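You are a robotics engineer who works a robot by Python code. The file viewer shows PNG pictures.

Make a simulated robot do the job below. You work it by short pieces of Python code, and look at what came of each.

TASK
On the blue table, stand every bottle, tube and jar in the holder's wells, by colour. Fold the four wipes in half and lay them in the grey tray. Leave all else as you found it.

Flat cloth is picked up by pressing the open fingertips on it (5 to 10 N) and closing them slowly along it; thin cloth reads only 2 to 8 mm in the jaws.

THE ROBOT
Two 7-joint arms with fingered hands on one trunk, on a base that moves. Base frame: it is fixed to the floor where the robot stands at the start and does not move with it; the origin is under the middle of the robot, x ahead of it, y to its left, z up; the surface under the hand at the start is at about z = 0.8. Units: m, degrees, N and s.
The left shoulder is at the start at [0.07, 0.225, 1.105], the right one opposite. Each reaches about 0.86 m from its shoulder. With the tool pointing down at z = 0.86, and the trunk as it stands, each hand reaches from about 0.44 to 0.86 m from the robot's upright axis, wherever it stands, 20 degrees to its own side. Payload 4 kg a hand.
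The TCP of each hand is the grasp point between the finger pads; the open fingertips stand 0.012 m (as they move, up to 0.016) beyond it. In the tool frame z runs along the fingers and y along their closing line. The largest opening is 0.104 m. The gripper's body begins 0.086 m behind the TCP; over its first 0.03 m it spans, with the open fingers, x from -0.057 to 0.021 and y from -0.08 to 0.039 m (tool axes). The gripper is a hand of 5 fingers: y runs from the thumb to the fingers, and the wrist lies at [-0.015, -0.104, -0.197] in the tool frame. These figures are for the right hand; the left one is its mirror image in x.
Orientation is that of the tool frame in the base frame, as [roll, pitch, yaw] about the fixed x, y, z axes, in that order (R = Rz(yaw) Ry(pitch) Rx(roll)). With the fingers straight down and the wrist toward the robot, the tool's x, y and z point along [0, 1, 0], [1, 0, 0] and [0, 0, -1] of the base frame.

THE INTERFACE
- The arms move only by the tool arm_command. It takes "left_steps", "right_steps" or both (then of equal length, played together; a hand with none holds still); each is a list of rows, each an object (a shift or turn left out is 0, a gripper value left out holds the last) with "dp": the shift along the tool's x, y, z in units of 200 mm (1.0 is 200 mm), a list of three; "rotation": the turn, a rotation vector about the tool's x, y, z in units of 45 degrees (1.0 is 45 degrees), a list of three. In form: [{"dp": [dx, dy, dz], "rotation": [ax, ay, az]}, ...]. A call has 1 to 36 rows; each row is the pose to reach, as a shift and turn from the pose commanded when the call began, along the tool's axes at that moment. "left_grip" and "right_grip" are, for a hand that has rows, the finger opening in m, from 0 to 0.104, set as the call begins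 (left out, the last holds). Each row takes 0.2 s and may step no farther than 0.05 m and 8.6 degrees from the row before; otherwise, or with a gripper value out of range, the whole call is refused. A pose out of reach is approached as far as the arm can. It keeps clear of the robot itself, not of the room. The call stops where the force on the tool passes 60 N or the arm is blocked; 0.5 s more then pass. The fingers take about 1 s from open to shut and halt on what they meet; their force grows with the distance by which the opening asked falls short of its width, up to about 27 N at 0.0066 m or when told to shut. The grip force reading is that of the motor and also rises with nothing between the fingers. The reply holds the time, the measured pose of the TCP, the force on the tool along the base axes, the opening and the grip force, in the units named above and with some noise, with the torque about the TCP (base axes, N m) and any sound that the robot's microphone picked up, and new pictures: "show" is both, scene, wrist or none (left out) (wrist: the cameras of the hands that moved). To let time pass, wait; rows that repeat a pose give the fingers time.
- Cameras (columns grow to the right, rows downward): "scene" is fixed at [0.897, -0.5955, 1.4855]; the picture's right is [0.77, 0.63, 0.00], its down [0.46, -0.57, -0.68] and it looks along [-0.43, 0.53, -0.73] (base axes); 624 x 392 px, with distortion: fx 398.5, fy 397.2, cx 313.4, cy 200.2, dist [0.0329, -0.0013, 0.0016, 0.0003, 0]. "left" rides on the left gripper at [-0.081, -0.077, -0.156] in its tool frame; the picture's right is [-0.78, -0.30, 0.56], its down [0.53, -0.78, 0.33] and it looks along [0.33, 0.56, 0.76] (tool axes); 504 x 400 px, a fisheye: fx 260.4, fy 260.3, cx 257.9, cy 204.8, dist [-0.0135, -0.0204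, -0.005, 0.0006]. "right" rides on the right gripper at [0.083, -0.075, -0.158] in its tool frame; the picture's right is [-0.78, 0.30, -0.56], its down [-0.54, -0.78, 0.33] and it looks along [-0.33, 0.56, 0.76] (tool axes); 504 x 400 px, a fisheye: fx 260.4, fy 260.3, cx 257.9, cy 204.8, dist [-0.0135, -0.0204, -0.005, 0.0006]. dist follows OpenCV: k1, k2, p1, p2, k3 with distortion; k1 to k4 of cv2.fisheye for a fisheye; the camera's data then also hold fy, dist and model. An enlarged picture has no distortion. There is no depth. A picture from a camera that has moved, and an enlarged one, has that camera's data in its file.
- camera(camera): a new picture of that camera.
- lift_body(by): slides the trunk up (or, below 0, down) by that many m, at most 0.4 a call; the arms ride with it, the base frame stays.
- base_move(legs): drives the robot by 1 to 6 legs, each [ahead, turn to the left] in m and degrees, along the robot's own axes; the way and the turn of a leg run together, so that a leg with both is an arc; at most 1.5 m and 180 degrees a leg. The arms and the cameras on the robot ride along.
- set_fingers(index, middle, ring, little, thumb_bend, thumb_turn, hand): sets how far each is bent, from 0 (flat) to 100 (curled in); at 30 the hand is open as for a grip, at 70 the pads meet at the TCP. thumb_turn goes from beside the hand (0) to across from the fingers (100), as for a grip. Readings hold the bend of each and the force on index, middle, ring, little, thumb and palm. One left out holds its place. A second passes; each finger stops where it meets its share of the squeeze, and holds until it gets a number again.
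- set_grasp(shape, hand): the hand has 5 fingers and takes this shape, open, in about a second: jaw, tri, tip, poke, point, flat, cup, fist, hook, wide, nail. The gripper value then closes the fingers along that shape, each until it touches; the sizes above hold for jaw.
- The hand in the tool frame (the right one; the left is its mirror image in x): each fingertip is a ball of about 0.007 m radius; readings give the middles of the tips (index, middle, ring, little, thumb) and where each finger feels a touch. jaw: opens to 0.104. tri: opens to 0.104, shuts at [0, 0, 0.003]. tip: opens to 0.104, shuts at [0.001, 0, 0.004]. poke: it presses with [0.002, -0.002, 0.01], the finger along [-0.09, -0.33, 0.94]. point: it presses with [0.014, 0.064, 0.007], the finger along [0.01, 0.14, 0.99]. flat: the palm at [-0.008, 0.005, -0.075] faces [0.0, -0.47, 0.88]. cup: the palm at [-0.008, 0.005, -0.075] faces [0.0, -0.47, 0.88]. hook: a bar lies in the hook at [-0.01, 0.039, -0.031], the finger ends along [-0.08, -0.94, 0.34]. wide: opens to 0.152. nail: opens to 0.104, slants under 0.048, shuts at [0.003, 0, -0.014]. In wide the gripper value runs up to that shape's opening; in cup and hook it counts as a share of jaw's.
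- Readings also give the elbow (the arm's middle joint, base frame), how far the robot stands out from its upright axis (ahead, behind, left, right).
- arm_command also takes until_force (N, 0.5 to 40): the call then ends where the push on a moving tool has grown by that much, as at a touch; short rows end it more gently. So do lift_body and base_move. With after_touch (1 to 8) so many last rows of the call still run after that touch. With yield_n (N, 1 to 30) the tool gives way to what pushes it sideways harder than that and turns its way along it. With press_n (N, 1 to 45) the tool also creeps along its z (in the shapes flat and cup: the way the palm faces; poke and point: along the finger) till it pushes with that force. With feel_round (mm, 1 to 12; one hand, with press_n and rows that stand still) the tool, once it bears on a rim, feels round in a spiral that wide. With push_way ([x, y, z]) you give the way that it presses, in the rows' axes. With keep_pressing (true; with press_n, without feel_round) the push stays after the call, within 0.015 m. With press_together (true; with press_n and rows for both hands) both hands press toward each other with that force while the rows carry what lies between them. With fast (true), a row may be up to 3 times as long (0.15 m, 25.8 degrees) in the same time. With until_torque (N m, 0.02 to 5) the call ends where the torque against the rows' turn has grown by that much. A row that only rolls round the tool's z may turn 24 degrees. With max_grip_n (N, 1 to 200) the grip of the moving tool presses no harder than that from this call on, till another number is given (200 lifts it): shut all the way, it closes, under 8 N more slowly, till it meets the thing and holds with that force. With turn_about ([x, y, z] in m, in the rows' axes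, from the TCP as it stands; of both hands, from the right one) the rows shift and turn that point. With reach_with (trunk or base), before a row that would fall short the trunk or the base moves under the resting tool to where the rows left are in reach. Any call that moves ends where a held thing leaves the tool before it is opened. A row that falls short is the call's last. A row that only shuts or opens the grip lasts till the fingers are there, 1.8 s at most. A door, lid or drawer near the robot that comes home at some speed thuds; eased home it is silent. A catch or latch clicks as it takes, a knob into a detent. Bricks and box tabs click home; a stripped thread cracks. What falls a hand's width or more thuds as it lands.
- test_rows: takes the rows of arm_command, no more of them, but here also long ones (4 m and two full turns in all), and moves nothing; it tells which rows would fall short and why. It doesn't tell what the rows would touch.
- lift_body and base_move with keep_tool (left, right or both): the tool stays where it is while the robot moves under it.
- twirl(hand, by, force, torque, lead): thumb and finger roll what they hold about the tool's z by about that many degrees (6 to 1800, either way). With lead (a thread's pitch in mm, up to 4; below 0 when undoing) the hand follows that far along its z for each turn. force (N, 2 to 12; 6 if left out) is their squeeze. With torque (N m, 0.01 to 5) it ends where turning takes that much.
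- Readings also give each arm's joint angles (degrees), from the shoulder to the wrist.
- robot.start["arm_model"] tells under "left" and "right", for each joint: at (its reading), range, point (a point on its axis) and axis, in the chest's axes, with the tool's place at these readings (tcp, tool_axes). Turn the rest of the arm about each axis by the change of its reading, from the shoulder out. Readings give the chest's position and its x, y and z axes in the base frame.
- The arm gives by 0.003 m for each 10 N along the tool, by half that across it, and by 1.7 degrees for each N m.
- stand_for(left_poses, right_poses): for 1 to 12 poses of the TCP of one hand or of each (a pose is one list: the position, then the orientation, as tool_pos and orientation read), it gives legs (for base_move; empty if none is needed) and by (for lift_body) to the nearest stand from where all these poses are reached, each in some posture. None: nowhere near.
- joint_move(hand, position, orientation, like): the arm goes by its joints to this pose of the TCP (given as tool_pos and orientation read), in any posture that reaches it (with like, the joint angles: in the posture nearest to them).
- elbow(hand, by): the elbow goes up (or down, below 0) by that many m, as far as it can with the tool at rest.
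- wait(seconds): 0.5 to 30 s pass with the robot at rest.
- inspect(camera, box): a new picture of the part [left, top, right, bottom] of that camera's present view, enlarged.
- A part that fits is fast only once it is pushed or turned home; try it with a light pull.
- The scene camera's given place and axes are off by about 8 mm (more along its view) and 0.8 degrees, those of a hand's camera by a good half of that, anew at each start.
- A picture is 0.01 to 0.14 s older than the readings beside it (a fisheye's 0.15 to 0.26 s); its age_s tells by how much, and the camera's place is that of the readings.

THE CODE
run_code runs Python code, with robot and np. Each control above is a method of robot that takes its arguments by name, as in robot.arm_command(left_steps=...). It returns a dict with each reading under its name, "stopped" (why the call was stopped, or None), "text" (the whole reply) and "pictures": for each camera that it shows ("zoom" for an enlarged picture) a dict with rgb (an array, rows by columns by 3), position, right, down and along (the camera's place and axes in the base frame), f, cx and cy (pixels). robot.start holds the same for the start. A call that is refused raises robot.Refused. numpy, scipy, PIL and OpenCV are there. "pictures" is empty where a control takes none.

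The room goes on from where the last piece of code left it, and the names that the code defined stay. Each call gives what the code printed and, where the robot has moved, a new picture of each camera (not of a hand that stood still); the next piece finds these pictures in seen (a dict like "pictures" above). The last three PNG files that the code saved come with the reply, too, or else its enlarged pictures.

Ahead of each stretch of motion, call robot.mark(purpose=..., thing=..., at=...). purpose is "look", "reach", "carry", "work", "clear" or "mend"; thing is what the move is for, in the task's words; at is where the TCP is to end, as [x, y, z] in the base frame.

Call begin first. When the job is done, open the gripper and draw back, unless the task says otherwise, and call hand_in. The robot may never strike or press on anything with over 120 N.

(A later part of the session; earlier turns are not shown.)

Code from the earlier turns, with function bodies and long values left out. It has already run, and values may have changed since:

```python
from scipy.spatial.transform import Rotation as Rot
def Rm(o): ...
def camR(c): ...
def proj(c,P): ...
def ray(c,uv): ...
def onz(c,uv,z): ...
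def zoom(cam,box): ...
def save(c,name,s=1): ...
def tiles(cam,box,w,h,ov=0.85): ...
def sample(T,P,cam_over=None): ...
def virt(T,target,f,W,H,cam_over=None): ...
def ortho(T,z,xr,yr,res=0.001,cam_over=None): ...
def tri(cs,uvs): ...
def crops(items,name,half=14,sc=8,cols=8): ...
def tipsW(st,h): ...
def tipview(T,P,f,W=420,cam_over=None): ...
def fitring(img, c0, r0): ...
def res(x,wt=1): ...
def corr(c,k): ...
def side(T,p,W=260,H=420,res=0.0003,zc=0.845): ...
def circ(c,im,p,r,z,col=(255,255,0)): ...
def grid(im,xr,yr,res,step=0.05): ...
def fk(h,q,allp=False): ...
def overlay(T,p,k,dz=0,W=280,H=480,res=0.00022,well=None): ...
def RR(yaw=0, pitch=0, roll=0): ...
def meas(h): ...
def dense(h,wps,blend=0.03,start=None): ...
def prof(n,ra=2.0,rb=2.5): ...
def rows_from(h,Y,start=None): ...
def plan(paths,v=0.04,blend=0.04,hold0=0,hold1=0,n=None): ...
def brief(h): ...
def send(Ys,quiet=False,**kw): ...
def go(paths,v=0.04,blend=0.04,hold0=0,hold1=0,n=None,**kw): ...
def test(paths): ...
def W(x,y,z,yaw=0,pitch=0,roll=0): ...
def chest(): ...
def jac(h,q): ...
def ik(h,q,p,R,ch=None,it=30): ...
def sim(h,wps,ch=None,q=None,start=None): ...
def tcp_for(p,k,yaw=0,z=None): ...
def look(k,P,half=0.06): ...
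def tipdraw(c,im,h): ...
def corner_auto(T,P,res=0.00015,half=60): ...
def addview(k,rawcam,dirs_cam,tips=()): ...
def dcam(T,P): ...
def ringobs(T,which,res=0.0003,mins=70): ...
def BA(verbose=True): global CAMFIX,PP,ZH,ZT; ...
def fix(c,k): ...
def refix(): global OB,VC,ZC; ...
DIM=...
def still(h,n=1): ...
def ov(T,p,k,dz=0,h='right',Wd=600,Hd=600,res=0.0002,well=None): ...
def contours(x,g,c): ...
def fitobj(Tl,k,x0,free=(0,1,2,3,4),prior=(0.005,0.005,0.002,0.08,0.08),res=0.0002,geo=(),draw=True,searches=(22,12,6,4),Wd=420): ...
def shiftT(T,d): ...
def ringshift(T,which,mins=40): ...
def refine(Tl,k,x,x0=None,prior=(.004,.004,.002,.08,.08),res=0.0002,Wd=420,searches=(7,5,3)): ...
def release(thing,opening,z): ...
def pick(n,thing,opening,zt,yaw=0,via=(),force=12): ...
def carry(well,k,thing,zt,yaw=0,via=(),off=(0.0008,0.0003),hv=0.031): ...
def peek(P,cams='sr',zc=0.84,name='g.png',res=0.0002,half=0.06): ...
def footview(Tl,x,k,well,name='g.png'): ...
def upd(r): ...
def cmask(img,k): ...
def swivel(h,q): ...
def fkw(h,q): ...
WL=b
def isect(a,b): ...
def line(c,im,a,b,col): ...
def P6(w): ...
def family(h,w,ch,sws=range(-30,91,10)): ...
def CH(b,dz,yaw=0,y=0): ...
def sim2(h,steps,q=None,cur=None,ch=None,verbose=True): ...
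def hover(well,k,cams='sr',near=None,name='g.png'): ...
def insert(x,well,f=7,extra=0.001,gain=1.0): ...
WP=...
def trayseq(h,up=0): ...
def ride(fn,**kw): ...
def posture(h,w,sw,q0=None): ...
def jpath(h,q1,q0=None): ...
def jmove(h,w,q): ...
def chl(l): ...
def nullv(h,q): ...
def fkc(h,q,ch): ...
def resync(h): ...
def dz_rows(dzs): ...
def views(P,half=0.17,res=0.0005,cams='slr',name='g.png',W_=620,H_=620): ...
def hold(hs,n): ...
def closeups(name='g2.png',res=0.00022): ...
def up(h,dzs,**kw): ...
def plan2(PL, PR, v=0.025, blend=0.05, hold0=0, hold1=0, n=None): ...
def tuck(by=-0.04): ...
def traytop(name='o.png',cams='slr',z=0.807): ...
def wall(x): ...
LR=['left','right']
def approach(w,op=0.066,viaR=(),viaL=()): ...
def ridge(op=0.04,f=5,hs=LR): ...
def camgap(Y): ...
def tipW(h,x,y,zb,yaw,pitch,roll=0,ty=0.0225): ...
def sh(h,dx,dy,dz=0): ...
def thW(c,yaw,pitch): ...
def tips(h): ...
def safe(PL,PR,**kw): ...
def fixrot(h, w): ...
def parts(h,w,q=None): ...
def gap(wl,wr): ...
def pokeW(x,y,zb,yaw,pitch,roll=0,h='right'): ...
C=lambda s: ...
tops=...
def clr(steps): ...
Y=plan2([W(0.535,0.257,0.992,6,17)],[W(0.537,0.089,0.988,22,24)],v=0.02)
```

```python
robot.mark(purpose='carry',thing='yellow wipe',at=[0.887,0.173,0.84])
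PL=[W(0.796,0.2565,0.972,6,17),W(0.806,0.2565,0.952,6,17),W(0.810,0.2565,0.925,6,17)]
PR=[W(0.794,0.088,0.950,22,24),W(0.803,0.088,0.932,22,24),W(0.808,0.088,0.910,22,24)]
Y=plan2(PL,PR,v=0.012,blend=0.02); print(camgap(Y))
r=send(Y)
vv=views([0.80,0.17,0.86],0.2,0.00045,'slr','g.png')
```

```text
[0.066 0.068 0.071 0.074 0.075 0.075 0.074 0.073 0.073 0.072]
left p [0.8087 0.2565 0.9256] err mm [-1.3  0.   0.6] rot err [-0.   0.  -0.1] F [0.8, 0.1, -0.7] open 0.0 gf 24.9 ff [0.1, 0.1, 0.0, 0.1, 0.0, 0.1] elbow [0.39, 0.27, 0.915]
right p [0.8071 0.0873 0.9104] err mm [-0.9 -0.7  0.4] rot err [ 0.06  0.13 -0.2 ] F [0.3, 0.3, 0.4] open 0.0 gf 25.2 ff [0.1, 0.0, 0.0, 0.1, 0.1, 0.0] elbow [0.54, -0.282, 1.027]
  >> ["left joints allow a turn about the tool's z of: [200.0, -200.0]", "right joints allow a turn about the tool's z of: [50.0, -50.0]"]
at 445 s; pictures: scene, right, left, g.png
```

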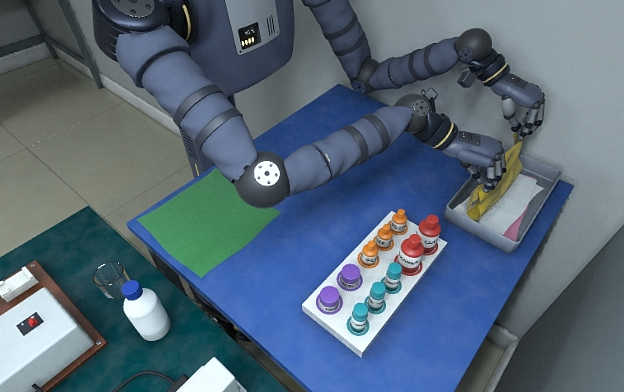

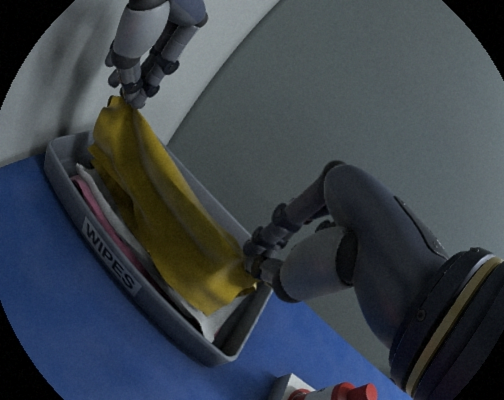

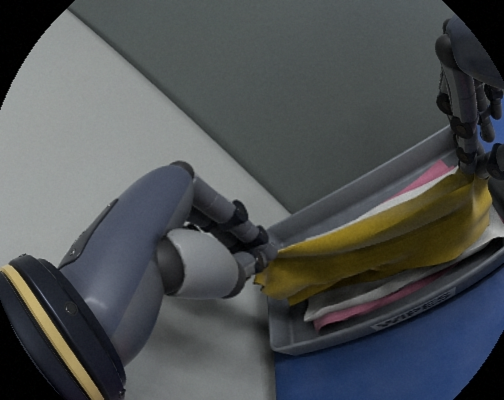

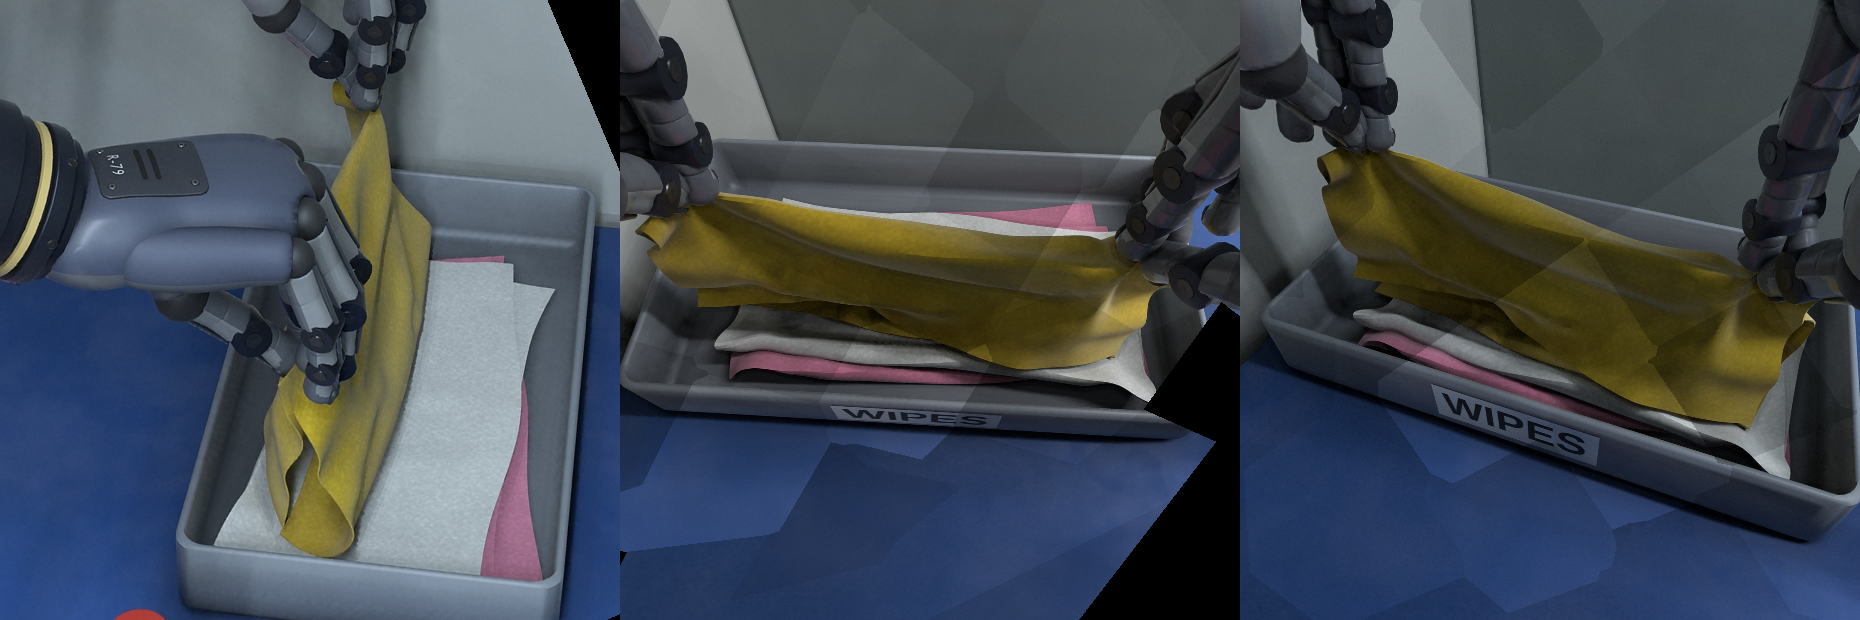

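```python
print('NR',tri(C('sr'),[(284,522),(505,428)]))
print('NL',tri(C('lr'),[(78,305),(116,277)]))
PL=[W(0.822,0.2565,0.903,6,17),W(0.842,0.2565,0.881,6,17),W(0.858,0.2565,0.864,6,17)]
PR=[W(0.821,0.088,0.892,22,24),W(0.842,0.088,0.873,22,24),W(0.858,0.088,0.859,22,24)]
Y=plan2(PL,PR,v=0.012,blend=0.02); print(camgap(Y))
r=send(Y)
vv=views([0.83,0.17,0.84],0.2,0.00045,'slr','g.png')
```

```text
NR (array([0.7998, 0.0747, 0.8176]), [2.3, 2.3])
NL (array([0.811 , 0.2885, 0.835 ]), [0.8, 0.8])
[0.072 0.071 0.07  0.07  0.069 0.069 0.068 0.068 0.068]
left p [0.8573 0.2568 0.8643] err mm [-0.7  0.3  0.3] rot err [-0.   0.  -0.1] F [0.0, 1.8, -1.6] open 0.0 gf 24.8 ff [0.1, 0.0, 0.0, 0.1, 0.0, 0.1] elbow [0.406, 0.257, 0.919]
right p [0.8575 0.088  0.86  ] err mm [-0.5  0.   1. ] rot err [ 0.15  0.17 -0.1 ] F [-0.1, -0.2, 0.1] open 0.0 gf 25.0 ff [0.0, 0.0, 0.1, 0.0, 0.0, 0.1] elbow [0.537, -0.255, 1.024]
  >> ["left joints allow a turn about the tool's z of: [130.0, -150.0]", "right joints allow a turn about the tool's z of: [40.0, -40.0]"]
at 448 s; pictures: scene, right, left, g.png
```

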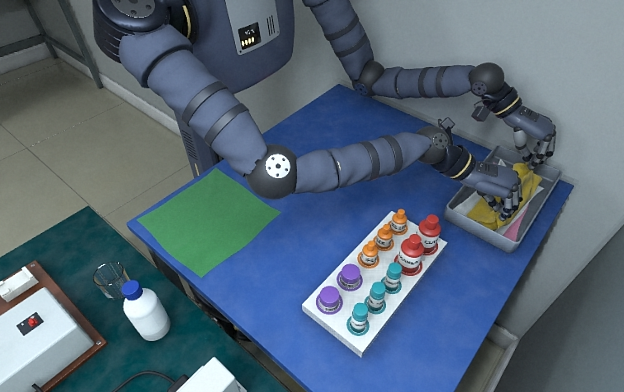

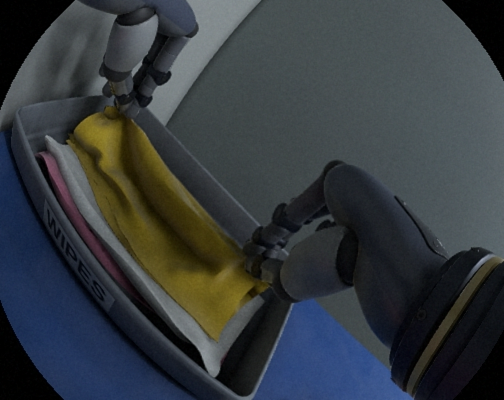

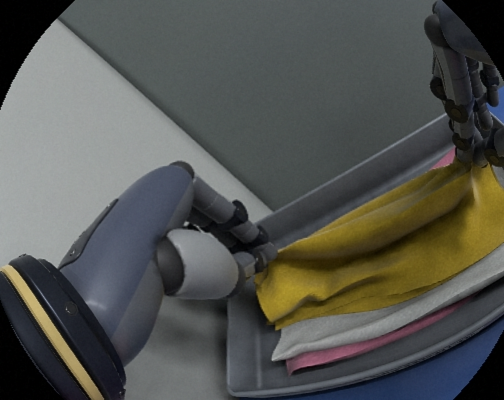

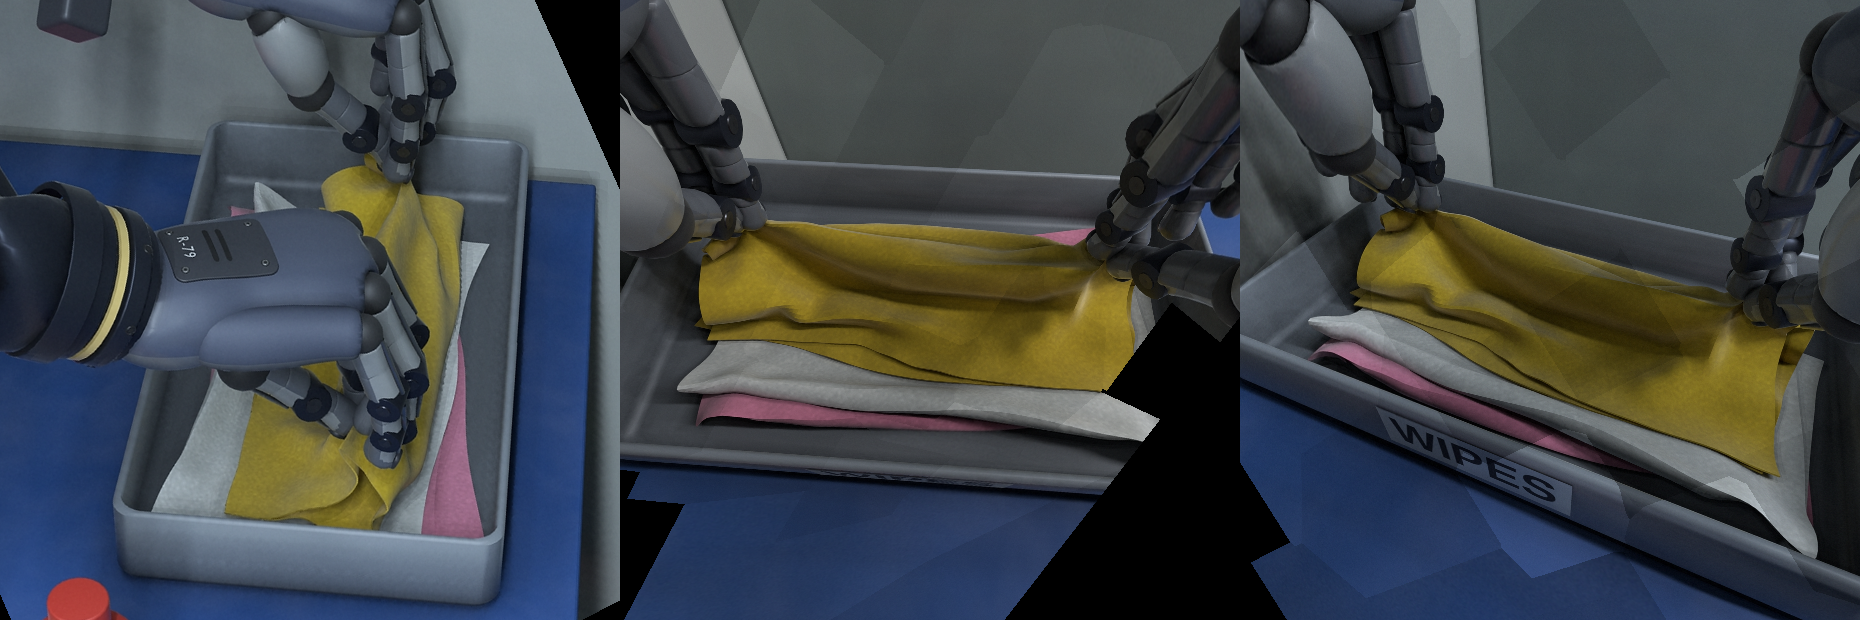

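```python
PL=[W(0.874,0.2565,0.851,6,17),W(0.886,0.2565,0.842,6,17)]
PR=[W(0.873,0.088,0.849,22,24),W(0.884,0.088,0.841,22,24)]
r=send(plan2(PL,PR,v=0.01,blend=0.02),until_force=8)
vv=views([0.85,0.17,0.83],0.2,0.00045,'slr','g.png')
```

```text
left p [0.8849 0.2565 0.8429] err mm [-1.1  0.   0.9] rot err [ 0.11 -0.09 -0.2 ] F [0.3, -1.2, -0.1] open 0.0 gf 25.1 ff [0.0, 0.0, 0.1, 0.0, 0.1, 0.0] elbow [0.425, 0.251, 0.928]
right p [0.8827 0.0877 0.8421] err mm [-1.3 -0.3  1.1] rot err [ 0.06  0.13 -0.2 ] F [-1.4, 0.2, 0.2] open 0.0 gf 25.3 ff [0.0, 0.1, 0.1, 0.1, 0.1, 0.0] elbow [0.547, -0.238, 1.043]
  >> ["left joints allow a turn about the tool's z of: [100.0, -120.0]", "right joints allow a turn about the tool's z of: [40.0, -30.0]"]
at 454 s; pictures: scene, right, left, g.png
```

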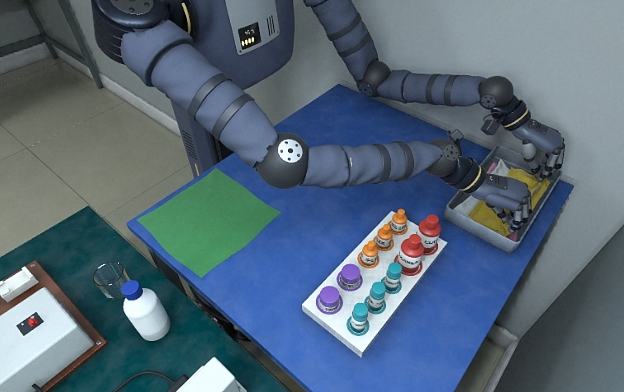

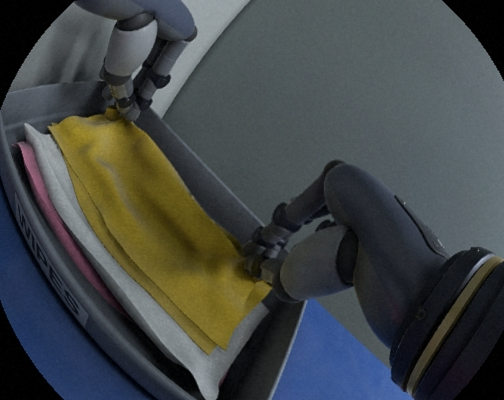

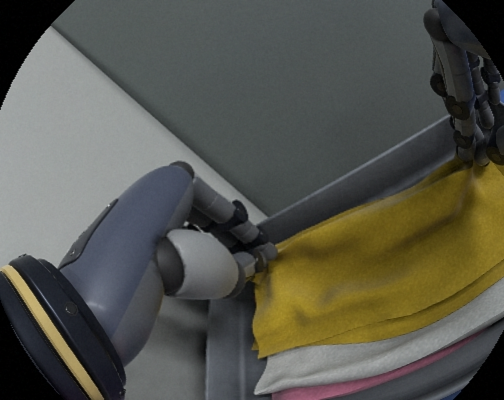

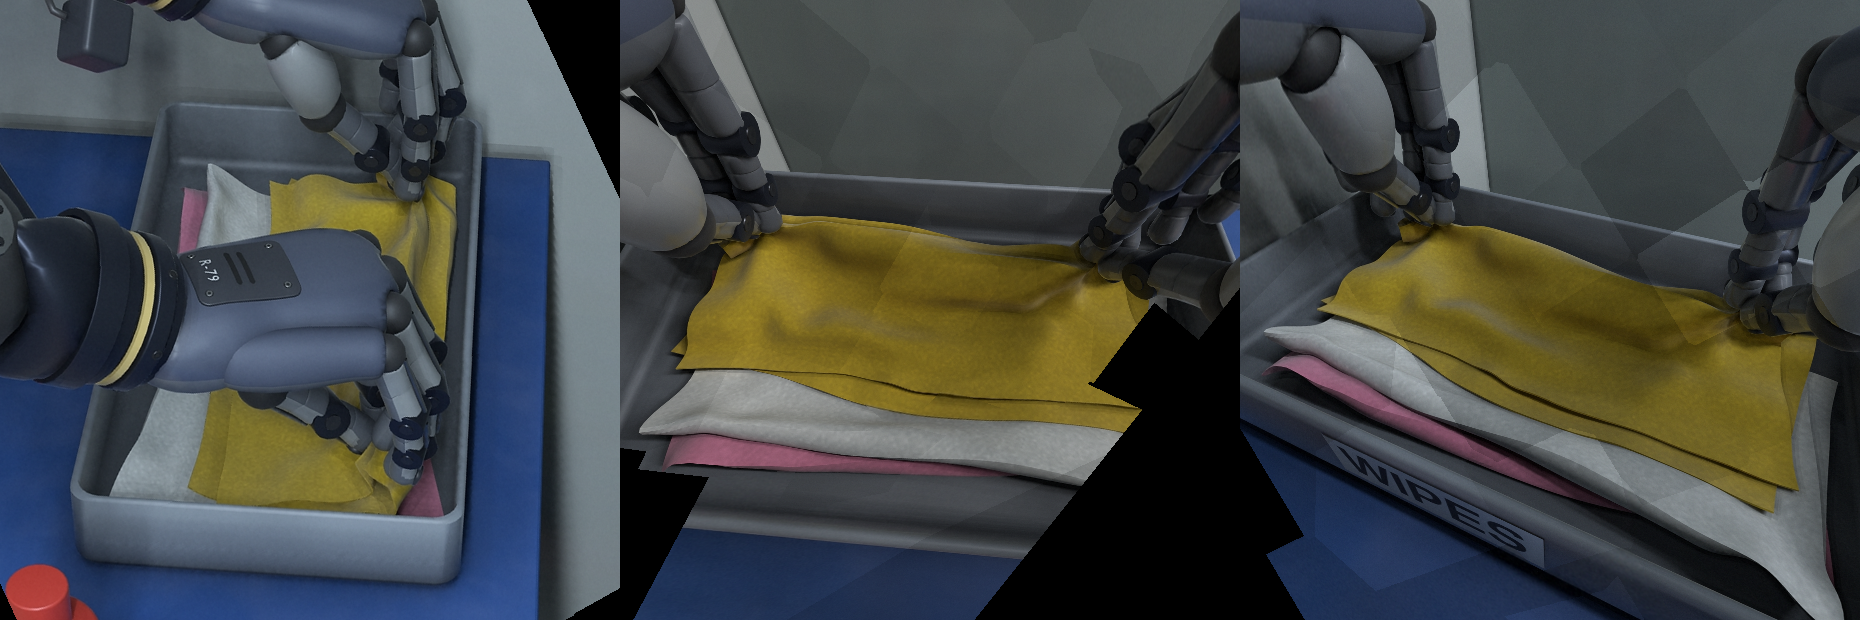

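```python
robot.mark(purpose='clear',thing='yellow wipe',at=[0.80,0.16,0.94])
PL=[W(0.884,0.2565,0.846,6,17),W(0.881,0.2565,0.875,6,17)]
PR=[W(0.882,0.088,0.845,22,24),W(0.879,0.088,0.875,22,24)]
r=send(plan2(PL,PR,v=0.012,blend=0.01,hold0=2),left_grip=0.02,right_grip=0.02)
vv=views([0.85,0.17,0.83],0.2,0.00045,'slr','g.png')
```

```text
left p [0.88   0.2566 0.8757] err mm [-1.   0.1  0.7] rot err [-0.   0.  -0.1] F [0.8, -0.9, -0.6] open 0.0205 gf 0.0 ff [0.1, 0.0, 0.0, 0.0, 0.0, 0.0] elbow [0.429, 0.255, 0.931]
right p [0.8778 0.0873 0.876 ] err mm [-1.2 -0.7  1. ] rot err [ 0.06  0.13 -0.3 ] F [1.7, 0.6, -1.3] open 0.0198 gf 0.1 ff [0.1, 0.0, 0.0, 0.0, 0.0, 0.0] elbow [0.557, -0.253, 1.059]
  >> ["left joints allow a turn about the tool's z of: [110.0, -130.0]", "right joints allow a turn about the tool's z of: [50.0, -30.0]"]
at 457 s; pictures: scene, right, left, g.png
```

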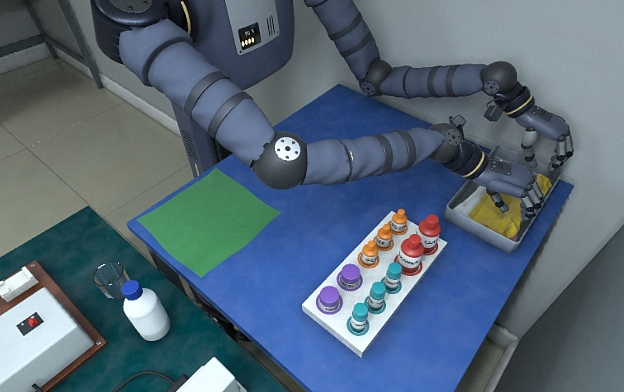

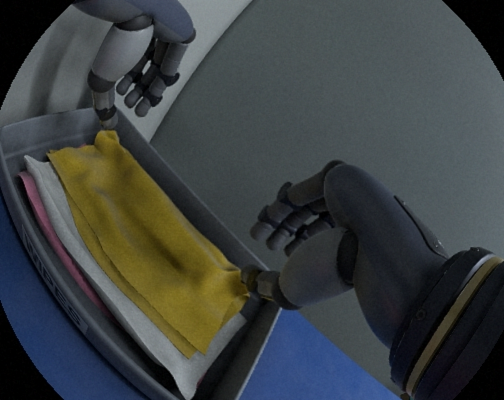

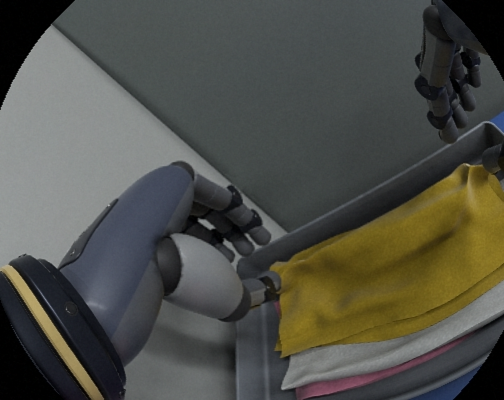

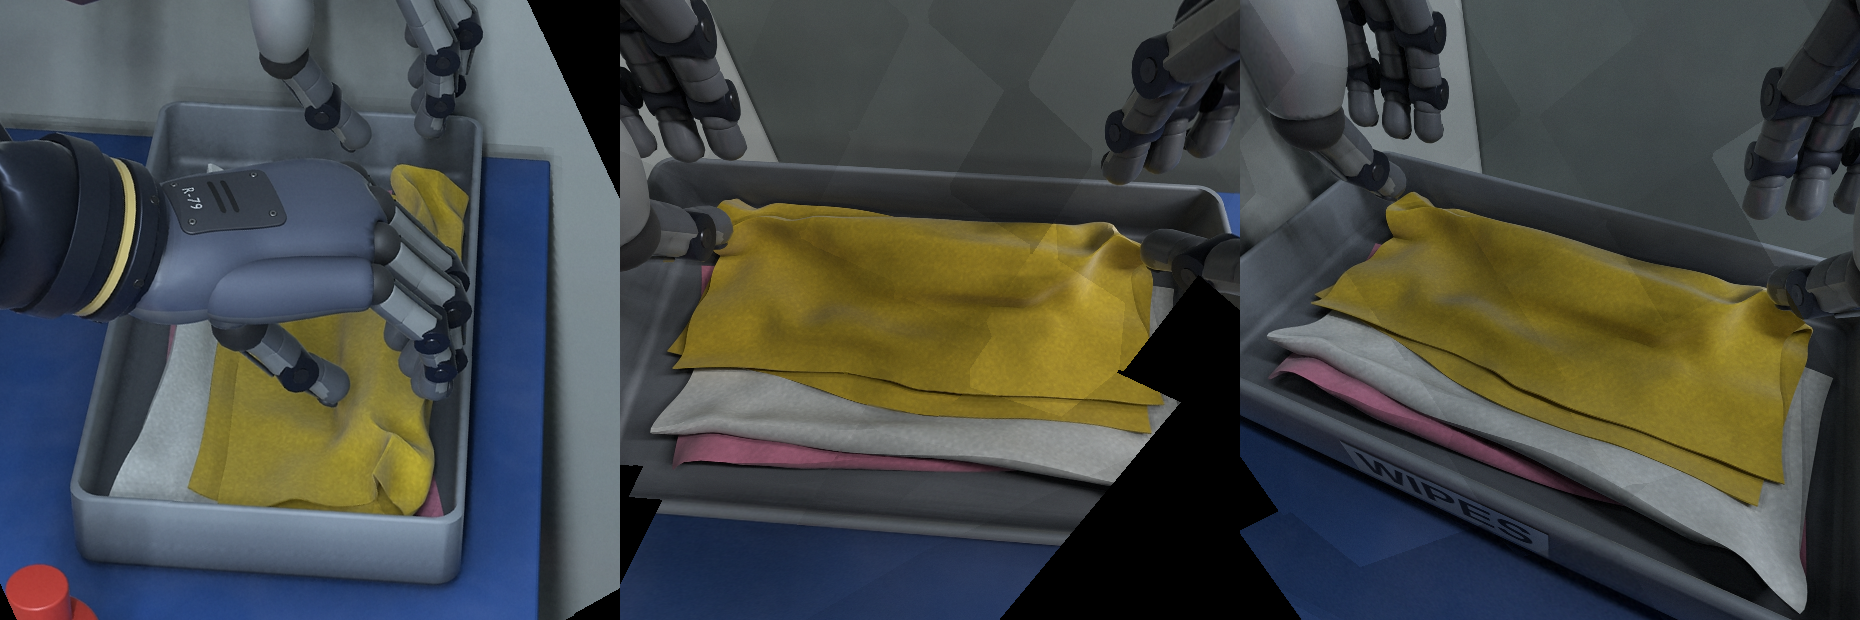

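```python
print(WP['green'])
robot.mark(purpose='reach',thing='green wipe',at=[0.355,-0.288,0.812])
r=ride(robot.base_move,legs=[[-0.25,0]])
for h in LR: fixrot(h,None)
vv=views([0.85,0.17,0.83],0.2,0.00045,'slr','g.png')
vg=views([0.35,-0.29,0.80],0.2,0.0005,'s','g2.png')
xr=(0.19,0.51);yr=(-0.45,-0.13)
save(grid(ortho(vg['s'][0],0.801,xr,yr,0.0004),xr,yr,0.0004),'o.png')
```

```text
{'L': (0.354, -0.203), 'R': (0.349, -0.373), 'yl': -22, 'yr': -2}
left p [0.6272 0.2549 0.876 ] err mm [-1.1 -0.1  0.5] rot err [ 0.   -0.06 -0.1 ] F [0.2, -0.9, 0.9] open 0.0205 gf 0.0 ff [0.1, 0.0, 0.0, 0.1, 0.1, 0.0] elbow [0.176, 0.254, 0.931]
right p [0.6248 0.0862 0.8764] err mm [-1.2 -0.3  0.9] rot err [ 0.09  0.08 -0.2 ] F [1.0, 0.6, 0.3] open 0.0198 gf 0.0 ff [0.0, 0.0, 0.0, 0.0, 0.1, 0.0] elbow [0.304, -0.253, 1.059]
stopped None chest [-0.0627 -0.0496  1.204 ] [-0.0659, -0.0511, -0.1] [0.74, 0.27, 0.37, 0.31] 459.2
at 459 s; pictures: scene, right, left, g.png, g2.png, o.png
```

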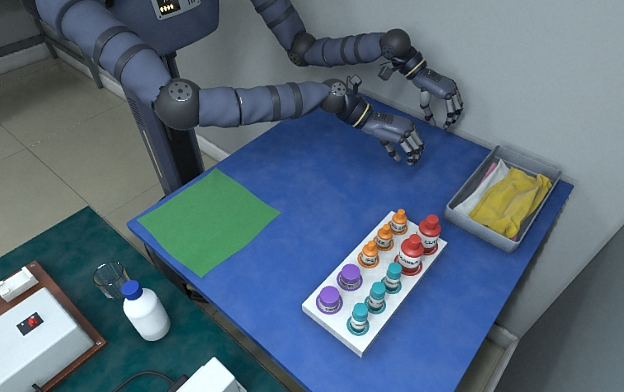

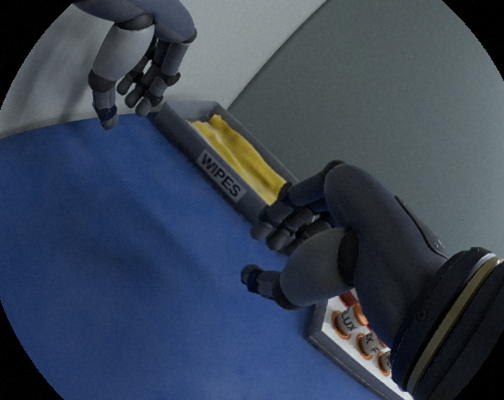

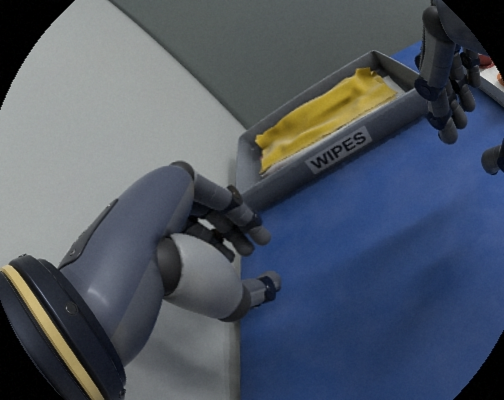

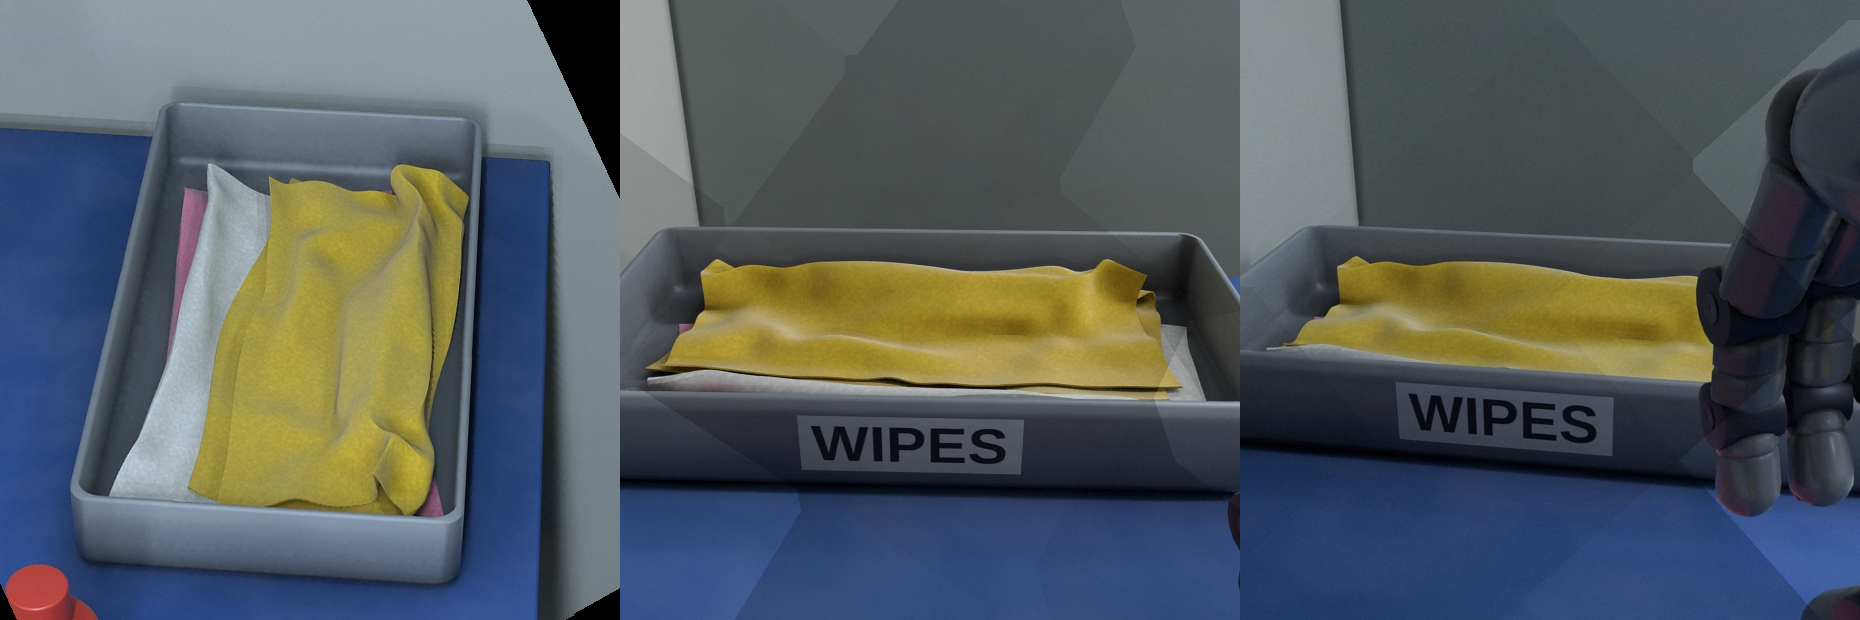

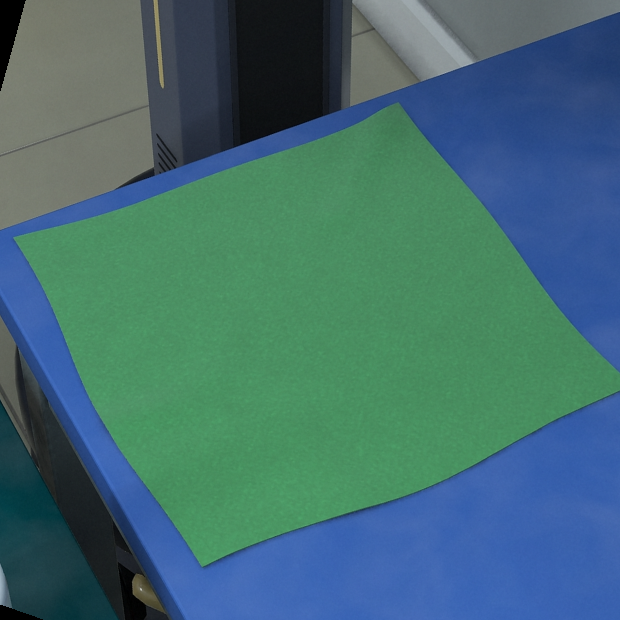

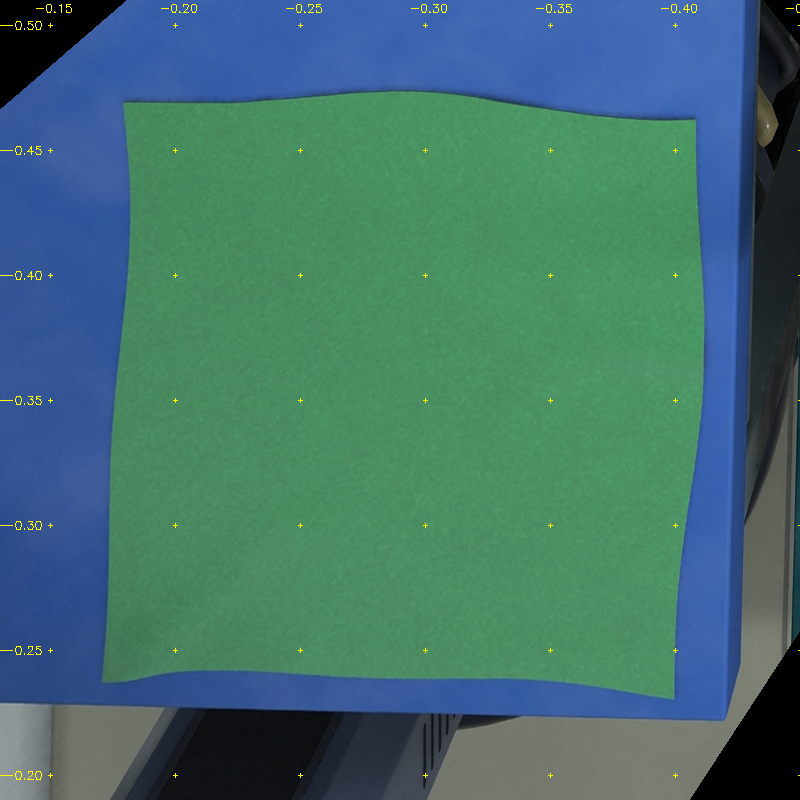

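```python
for yl,yr in ((-22,-2),(-18,-3),(-15,0)):
    wl=W(0.361,-0.205,0.8135,yl,0.9); wr=W(0.354,-0.381,0.8135,yr,0.9)
    print(yl,yr)
    sim2('left',[W(0.50,0.05,0.90,-5,10),W(0.37,-0.195,0.86,yl,1),wl,W(0.34,-0.197,0.812,yl,0.9),W(0.36,-0.20,0.97,yl,5)])
    sim2('right',[W(0.495,-0.125,0.90,12,14),W(0.365,-0.372,0.86,yr,1),wr,W(0.332,-0.381,0.812,yr,0.9),W(0.352,-0.38,0.97,yr,8)])
    cl=wl[0]+wl[1]@[-0.081,-0.077,-0.156]; cr=wr[0]+wr[1]@[0.083,-0.075,-0.158]; print(np.linalg.norm(cl-cr))
```

```text
-22 -2
[0.5  0.05 0.9 ] q [ 18   0 -18 112  -5 -83  14] sw 6 e 0.000 elb [0.13 0.17 0.9 ] wall 0.065 tab 0.049 chest 0.048 lim 23
[ 0.37  -0.195  0.86 ] q [ 13 -18 -46 100 -19 -87  21] sw -3 e 0.000 elb [0.09 0.06 0.91] wall 0.151 tab 0.045 chest -0.024 lim 5
[ 0.361 -0.205  0.814] q [ 10 -17 -48  95 -20 -80  24] sw -4 e 0.000 elb [0.07 0.07 0.9 ] wall 0.248 tab 0.051 chest -0.020 lim 6
[ 0.34  -0.197  0.812] q [  7 -15 -49 100 -21 -81  24] sw -5 e 0.000 elb [0.06 0.08 0.89] wall 0.239 tab 0.045 chest -0.011 lim 8
[ 0.36 -0.2   0.97] q [  21  -23  -48  109  -19 -102   21] sw 2 e 0.000 elb [0.13 0.03 0.93] wall 0.246 tab 0.048 chest -0.036 lim 0
[ 0.495 -0.125  0.9  ] q [ 60  38 -80 113  18 -68  70] sw 76 e 0.000 elb [ 0.24 -0.46  1.07] wall 0.326 tab 0.206 chest 0.067 lim 27
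[ 0.365 -0.372  0.86 ] q [ 51  82 -81 129  28 -53  72] sw 100 e 0.000 elb [ 0.06 -0.6   1.16] wall 0.507 tab 0.226 chest 0.127 lim 15
[ 0.354 -0.381  0.814] q [ 45  80 -84 125  18 -48  78] sw 105 e 0.000 elb [ 0.06 -0.6   1.15] wall 0.708 tab 0.305 chest 0.167 lim 17
[ 0.332 -0.381  0.812] q [ 43  83 -85 128  14 -48  81] sw 108 e 0.000 elb [ 0.05 -0.6   1.16] wall 0.713 tab 0.313 chest 0.168 lim 16
[ 0.352 -0.38   0.97 ] q [ 57  94 -72 142  38 -55  68] sw 98 e 0.000 elb [ 0.   -0.61  1.21] wall 0.711 tab 0.324 chest 0.169 lim 2
0.05034300864461859
-18 -3
[0.5  0.05 0.9 ] q [ 18   0 -18 112  -5 -83  14] sw 6 e 0.000 elb [0.13 0.17 0.9 ] wall 0.065 tab 0.049 chest 0.048 lim 23
[ 0.37  -0.195  0.86 ] q [ 12 -19 -46 100 -22 -88  24] sw -5 e 0.000 elb [0.09 0.05 0.91] wall 0.152 tab 0.046 chest -0.028 lim 4
[ 0.361 -0.205  0.814] q [  9 -18 -48  95 -23 -81  28] sw -5 e 0.000 elb [0.07 0.06 0.9 ] wall 0.254 tab 0.053 chest -0.024 lim 4
[ 0.34  -0.197  0.812] q [  6 -16 -50  99 -25 -82  28] sw -6 e 0.000 elb [0.05 0.07 0.89] wall 0.245 tab 0.046 chest -0.015 lim 7
[ 0.36 -0.2   0.97] q [  22  -23  -50  108  -21 -104   25] sw 3 e 0.000 elb [0.13 0.03 0.93] wall 0.252 tab 0.050 chest -0.038 lim 0
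[ 0.495 -0.125  0.9  ] q [ 60  38 -80 113  18 -68  70] sw 76 e 0.000 elb [ 0.24 -0.46  1.07] wall 0.326 tab 0.206 chest 0.067 lim 27
[ 0.365 -0.372  0.86 ] q [ 50  81 -81 130  27 -54  73] sw 100 e 0.000 elb [ 0.06 -0.6   1.16] wall 0.507 tab 0.226 chest 0.127 lim 14
[ 0.354 -0.381  0.814] q [ 45  80 -84 125  18 -49  79] sw 105 e 0.000 elb [ 0.06 -0.6   1.15] wall 0.706 tab 0.304 chest 0.167 lim 16
[ 0.332 -0.381  0.812] q [ 43  83 -85 128  14 -49  82] sw 108 e 0.000 elb [ 0.05 -0.6   1.16] wall 0.711 tab 0.311 chest 0.168 lim 16
[ 0.352 -0.38   0.97 ] q [ 57  94 -72 142  38 -56  69] sw 98 e 0.000 elb [ 0.01 -0.61  1.21] wall 0.709 tab 0.323 chest 0.169 lim 2
0.04200462022591731
-15 0
[0.5  0.05 0.9 ] q [ 18   0 -18 112  -5 -83  14] sw 6 e 0.000 elb [0.13 0.17 0.9 ] wall 0.065 tab 0.049 chest 0.048 lim 23
[ 0.37  -0.195  0.86 ] q [ 12 -20 -46  99 -25 -88  26] sw -5 e 0.000 elb [0.08 0.05 0.91] wall 0.153 tab 0.046 chest -0.031 lim 3
[ 0.361 -0.205  0.814] q [  9 -19 -48  94 -26 -81  30] sw -6 e 0.000 elb [0.07 0.06 0.9 ] wall 0.258 tab 0.054 chest -0.027 lim 4
[ 0.34  -0.197  0.812] q [  6 -17 -50  98 -27 -82  31] sw -7 e 0.000 elb [0.05 0.07 0.9 ] wall 0.249 tab 0.048 chest -0.018 lim 6
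[ 0.36 -0.2   0.97] q [  23  -23  -51  108  -22 -105   28] sw 5 e 0.000 elb [0.14 0.03 0.94] wall 0.256 tab 0.051 chest -0.041 lim 0
[ 0.495 -0.125  0.9  ] q [ 60  38 -80 113  18 -68  70] sw 76 e 0.000 elb [ 0.24 -0.46  1.07] wall 0.326 tab 0.206 chest 0.067 lim 27
[ 0.365 -0.372  0.86 ] q [ 51  82 -81 129  29 -51  70] sw 101 e 0.000 elb [ 0.06 -0.6   1.17] wall 0.508 tab 0.226 chest 0.127 lim 15
[ 0.354 -0.381  0.814] q [ 46  81 -84 125  19 -46  76] sw 106 e 0.000 elb [ 0.06 -0.6   1.16] wall 0.712 tab 0.307 chest 0.167 lim 17
[ 0.332 -0.381  0.812] q [ 43  83 -85 128  14 -46  79] sw 108 e 0.000 elb [ 0.05 -0.6   1.16] wall 0.717 tab 0.315 chest 0.168 lim 16
[ 0.352 -0.38   0.97 ] q [ 57  95 -72 141  39 -53  65] sw 99 e 0.000 elb [ 0.   -0.6   1.22] wall 0.716 tab 0.326 chest 0.169 lim 3
0.03777045305211517
at 459 s; pictures: none, as the robot has not moved
```

```python
c0,R0c=chest()
def Rz(a): return Rot.from_euler('z',a,degrees=True).as_matrix()
def back(w,a):  # the pose now that becomes w after a turn of the base by a
    c=np.array([c0[0],c0[1],0]); return (c+Rz(-a)@(w[0]-c),Rz(-a)@w[1])
yl,yr=-18,-1
for a in (-15,-22,-28):
    print('turn',a)
    L_=[back(w,a) for w in (W(0.361,-0.205,0.86,yl,1),W(0.361,-0.205,0.8135,yl,1),W(0.34,-0.197,0.812,yl,0.9),W(0.36,-0.20,0.97,yl,5))]
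    R_=[back(w,a) for w in (W(0.354,-0.381,0.86,yr,1),W(0.354,-0.381,0.8135,yr,1),W(0.332,-0.381,0.812,yr,0.9),W(0.352,-0.38,0.97,yr,8))]
    sim2('left',L_); sim2('right',R_); print(gap(L_[1],R_[1]))
```

```text
turn -15
[ 0.387 -0.09   0.86 ] q [  7 -14 -37 111 -27 -92  25] sw -7 e 0.000 elb [0.06 0.08 0.89] wall 0.066 tab 0.039 chest -0.007 lim 9
[ 0.387 -0.09   0.814] q [  4 -12 -37 107 -27 -84  28] sw -7 e 0.000 elb [0.05 0.1  0.89] wall 0.218 tab 0.038 chest -0.001 lim 10
[ 0.364 -0.088  0.812] q [  1 -11 -39 110 -28 -85  29] sw -9 e 0.000 elb [0.03 0.1  0.88] wall 0.213 tab 0.034 chest 0.007 lim 12
[ 0.385 -0.085  0.97 ] q [  16  -21  -38  120  -31 -106   18] sw -6 e 0.000 elb [0.1  0.05 0.92] wall 0.220 tab 0.037 chest -0.027 lim 2
[ 0.426 -0.262  0.86 ] q [ 60  62 -84 121  35 -56  59] sw 89 e 0.000 elb [ 0.16 -0.56  1.12] wall 0.328 tab 0.207 chest 0.067 lim 23
[ 0.426 -0.262  0.814] q [ 55  60 -86 116  28 -51  62] sw 90 e 0.000 elb [ 0.16 -0.55  1.1 ] wall 0.621 tab 0.251 chest 0.150 lim 26
[ 0.404 -0.268  0.812] q [ 53  62 -86 120  25 -52  63] sw 92 e 0.000 elb [ 0.14 -0.56  1.1 ] wall 0.627 tab 0.254 chest 0.153 lim 24
[ 0.423 -0.261  0.97 ] q [ 68  68 -77 132  42 -62  58] sw 86 e 0.000 elb [ 0.14 -0.57  1.16] wall 0.627 tab 0.264 chest 0.154 lim 12
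[(np.float64(0.0), 'cam', 'cam'), (np.float64(0.008), 'cam', 'mount'), (np.float64(0.008), 'mount', 'cam')]
turn -22
[ 0.388 -0.035  0.86 ] q [  5 -11 -33 117 -28 -93  26] sw -7 e 0.000 elb [0.05 0.1  0.89] wall 0.066 tab 0.036 chest 0.006 lim 12
[ 0.388 -0.035  0.814] q [  2  -9 -33 112 -27 -85  30] sw -7 e 0.000 elb [0.04 0.12 0.88] wall 0.200 tab 0.032 chest 0.012 lim 13
[ 0.366 -0.035  0.812] q [ -1  -8 -35 115 -29 -86  30] sw -8 e 0.000 elb [0.02 0.12 0.88] wall 0.196 tab 0.030 chest 0.018 lim 15
[ 0.386 -0.031  0.97 ] q [  15  -17  -34  126  -32 -109   18] sw -5 e 0.000 elb [0.1  0.07 0.91] wall 0.203 tab 0.032 chest -0.016 lim 6
[ 0.448 -0.201  0.86 ] q [ 63  52 -86 115  37 -57  55] sw 86 e 0.000 elb [ 0.2  -0.52  1.11] wall 0.328 tab 0.209 chest 0.067 lim 27
[ 0.448 -0.201  0.814] q [ 58  50 -87 111  31 -52  57] sw 86 e 0.000 elb [ 0.2  -0.51  1.09] wall 0.571 tab 0.237 chest 0.138 lim 31
[ 0.427 -0.209  0.812] q [ 57  53 -87 114  29 -52  58] sw 87 e 0.000 elb [ 0.19 -0.52  1.09] wall 0.580 tab 0.239 chest 0.142 lim 30
[ 0.446 -0.201  0.97 ] q [ 71  57 -79 126  43 -62  55] sw 84 e 0.000 elb [ 0.19 -0.54  1.15] wall 0.580 tab 0.248 chest 0.143 lim 18
[(np.float64(0.0), 'cam', 'cam'), (np.float64(0.008), 'cam', 'mount'), (np.float64(0.008), 'mount', 'cam')]
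turn -28
[0.384 0.012 0.86 ] q [  3  -9 -29 121 -28 -95  27] sw -7 e 0.000 elb [0.04 0.12 0.88] wall 0.066 tab 0.032 chest 0.017 lim 14
[0.384 0.012 0.814] q [  0  -6 -28 116 -27 -87  30] sw -7 e 0.000 elb [0.02 0.13 0.88] wall 0.185 tab 0.029 chest 0.022 lim 16
[0.362 0.009 0.812] q [ -4  -6 -30 119 -29 -87  31] sw -8 e 0.000 elb [0.   0.13 0.88] wall 0.183 tab 0.028 chest 0.027 lim 17
[0.381 0.016 0.97 ] q [  14  -14  -30  130  -33 -111   18] sw -5 e 0.000 elb [0.1  0.08 0.9 ] wall 0.189 tab 0.029 chest -0.006 lim 4
[ 0.461 -0.147  0.86 ] q [ 65  43 -87 110  39 -56  51] sw 84 e 0.000 elb [ 0.24 -0.49  1.1 ] wall 0.328 tab 0.210 chest 0.068 lim 27
[ 0.461 -0.147  0.814] q [ 61  42 -89 106  34 -52  53] sw 84 e 0.000 elb [ 0.23 -0.48  1.08] wall 0.526 tab 0.230 chest 0.127 lim 36
[ 0.441 -0.157  0.812] q [ 59  45 -89 110  32 -52  54] sw 85 e 0.000 elb [ 0.22 -0.49  1.08] wall 0.537 tab 0.230 chest 0.131 lim 34
[ 0.459 -0.147  0.97 ] q [ 73  48 -81 121  45 -62  53] sw 83 e 0.000 elb [ 0.23 -0.51  1.14] wall 0.537 tab 0.240 chest 0.133 lim 23
[(np.float64(0.0), 'cam', 'cam'), (np.float64(0.008), 'cam', 'mount'), (np.float64(0.008), 'mount', 'cam')]
at 459 s; pictures: none, as the robot has not moved
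```

```python
yl,yr=-18,4; A_=-22
GL=lambda z,p=0.9:W(0.361,-0.205,z,yl,p); GR=lambda z,p=0.9:W(0.354,-0.381,z,yr,p)
PL=[back(GL(0.858),A_)]; PR=[back(GR(0.858),A_)]
Y=plan2(PL,PR,v=0.042); print(camgap(Y),len(Y['left']))
t=robot.test_rows(left_steps=rows_from('left',Y['left']),right_steps=rows_from('right',Y['right'])); print(t['text'])
```

```text
[0.066 0.062 0.057 0.053 0.049 0.046 0.044 0.043 0.043 0.045 0.047 0.047] 12
every row is in reach
left fingertips at the last pose, as now bent (base frame): [[0.406, -0.04, 0.854], [0.405, -0.023, 0.854], [0.404, -0.007, 0.858], [0.404, 0.009, 0.87], [0.371, -0.036, 0.855]]
right fingertips at the last pose, as now bent (base frame): [[0.461, -0.188, 0.854], [0.469, -0.203, 0.854], [0.476, -0.218, 0.858], [0.484, -0.23, 0.87], [0.432, -0.209, 0.854]]
at 459 s; pictures: scene
```

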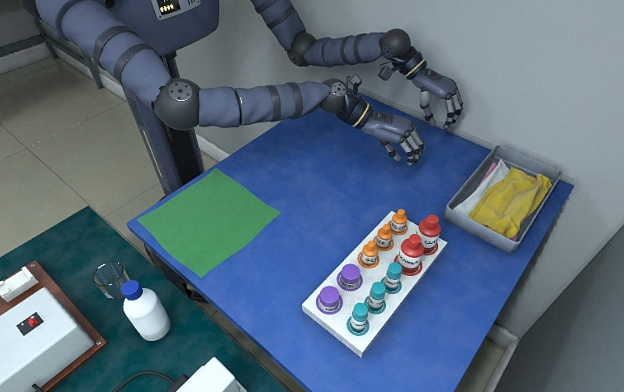

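```python
robot.mark(purpose='reach',thing='green wipe',at=[0.358,-0.293,0.812])
r=send(Y,left_grip=0.044,right_grip=0.044)
r=ride(robot.base_move,legs=[[0,A_]])
for h in LR: fixrot(h,None)
vv=views([0.35,-0.29,0.80],0.2,0.0006,'slr','g.png')
xr=(0.19,0.51);yr_=(-0.45,-0.13)
save(np.hstack([grid(ortho(vv[c][0],0.801,xr,yr_,0.00052),xr,yr_,0.00052) for c in 'slr']),'o.png')
```

```text
left p [ 0.3894 -0.0347  0.8575] err mm [ 1.   0.3 -0.5] rot err [ 0.21 -0.19  0.1 ] F [1.0, -0.4, 1.2] open 0.0432 gf 0.1 ff [0.0, 0.1, 0.0, 0.0, 0.0, 0.0] elbow [0.135, 0.2, 0.9]
right p [ 0.4483 -0.2013  0.8574] err mm [ 0.5 -0.5 -0.6] rot err [0.18 0.09 0.2 ] F [1.1, 0.6, 0.9] open 0.0432 gf 0.0 ff [0.1, 0.0, 0.0, 0.0, 0.1, 0.0] elbow [0.203, -0.525, 1.111]
  >> ["left joints allow a turn about the tool's z of: [250.0, -30.0]", "right joints allow a turn about the tool's z of: [130.0, -200.0]"]
left p [ 0.3617 -0.2046  0.8579] err mm [ 0.7 -0.2 -0.2] rot err [ 0.11 -0.22  0.11] F [0.6, -0.5, 0.9] open 0.0432 gf 0.0 ff [0.1, 0.0, 0.1, 0.0, 0.0, 0.0] elbow [0.214, 0.108, 0.899]
right p [ 0.3549 -0.3806  0.8582] err mm [ 0.6 -0.2  0.1] rot err [ 0.19 -0.06  0.11] F [2.2, -0.8, 0.0] open 0.0432 gf 0.0 ff [0.0, 0.0, 0.0, 0.0, 0.0, 0.1] elbow [0.006, -0.59, 1.111]
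stopped None chest [-0.0622 -0.0502  1.2037] [-0.0615, -0.051, -22.0] [0.58, 0.27, 0.32, 0.54] 463.8
at 464 s; pictures: scene, right, left, g.png, o.png
```

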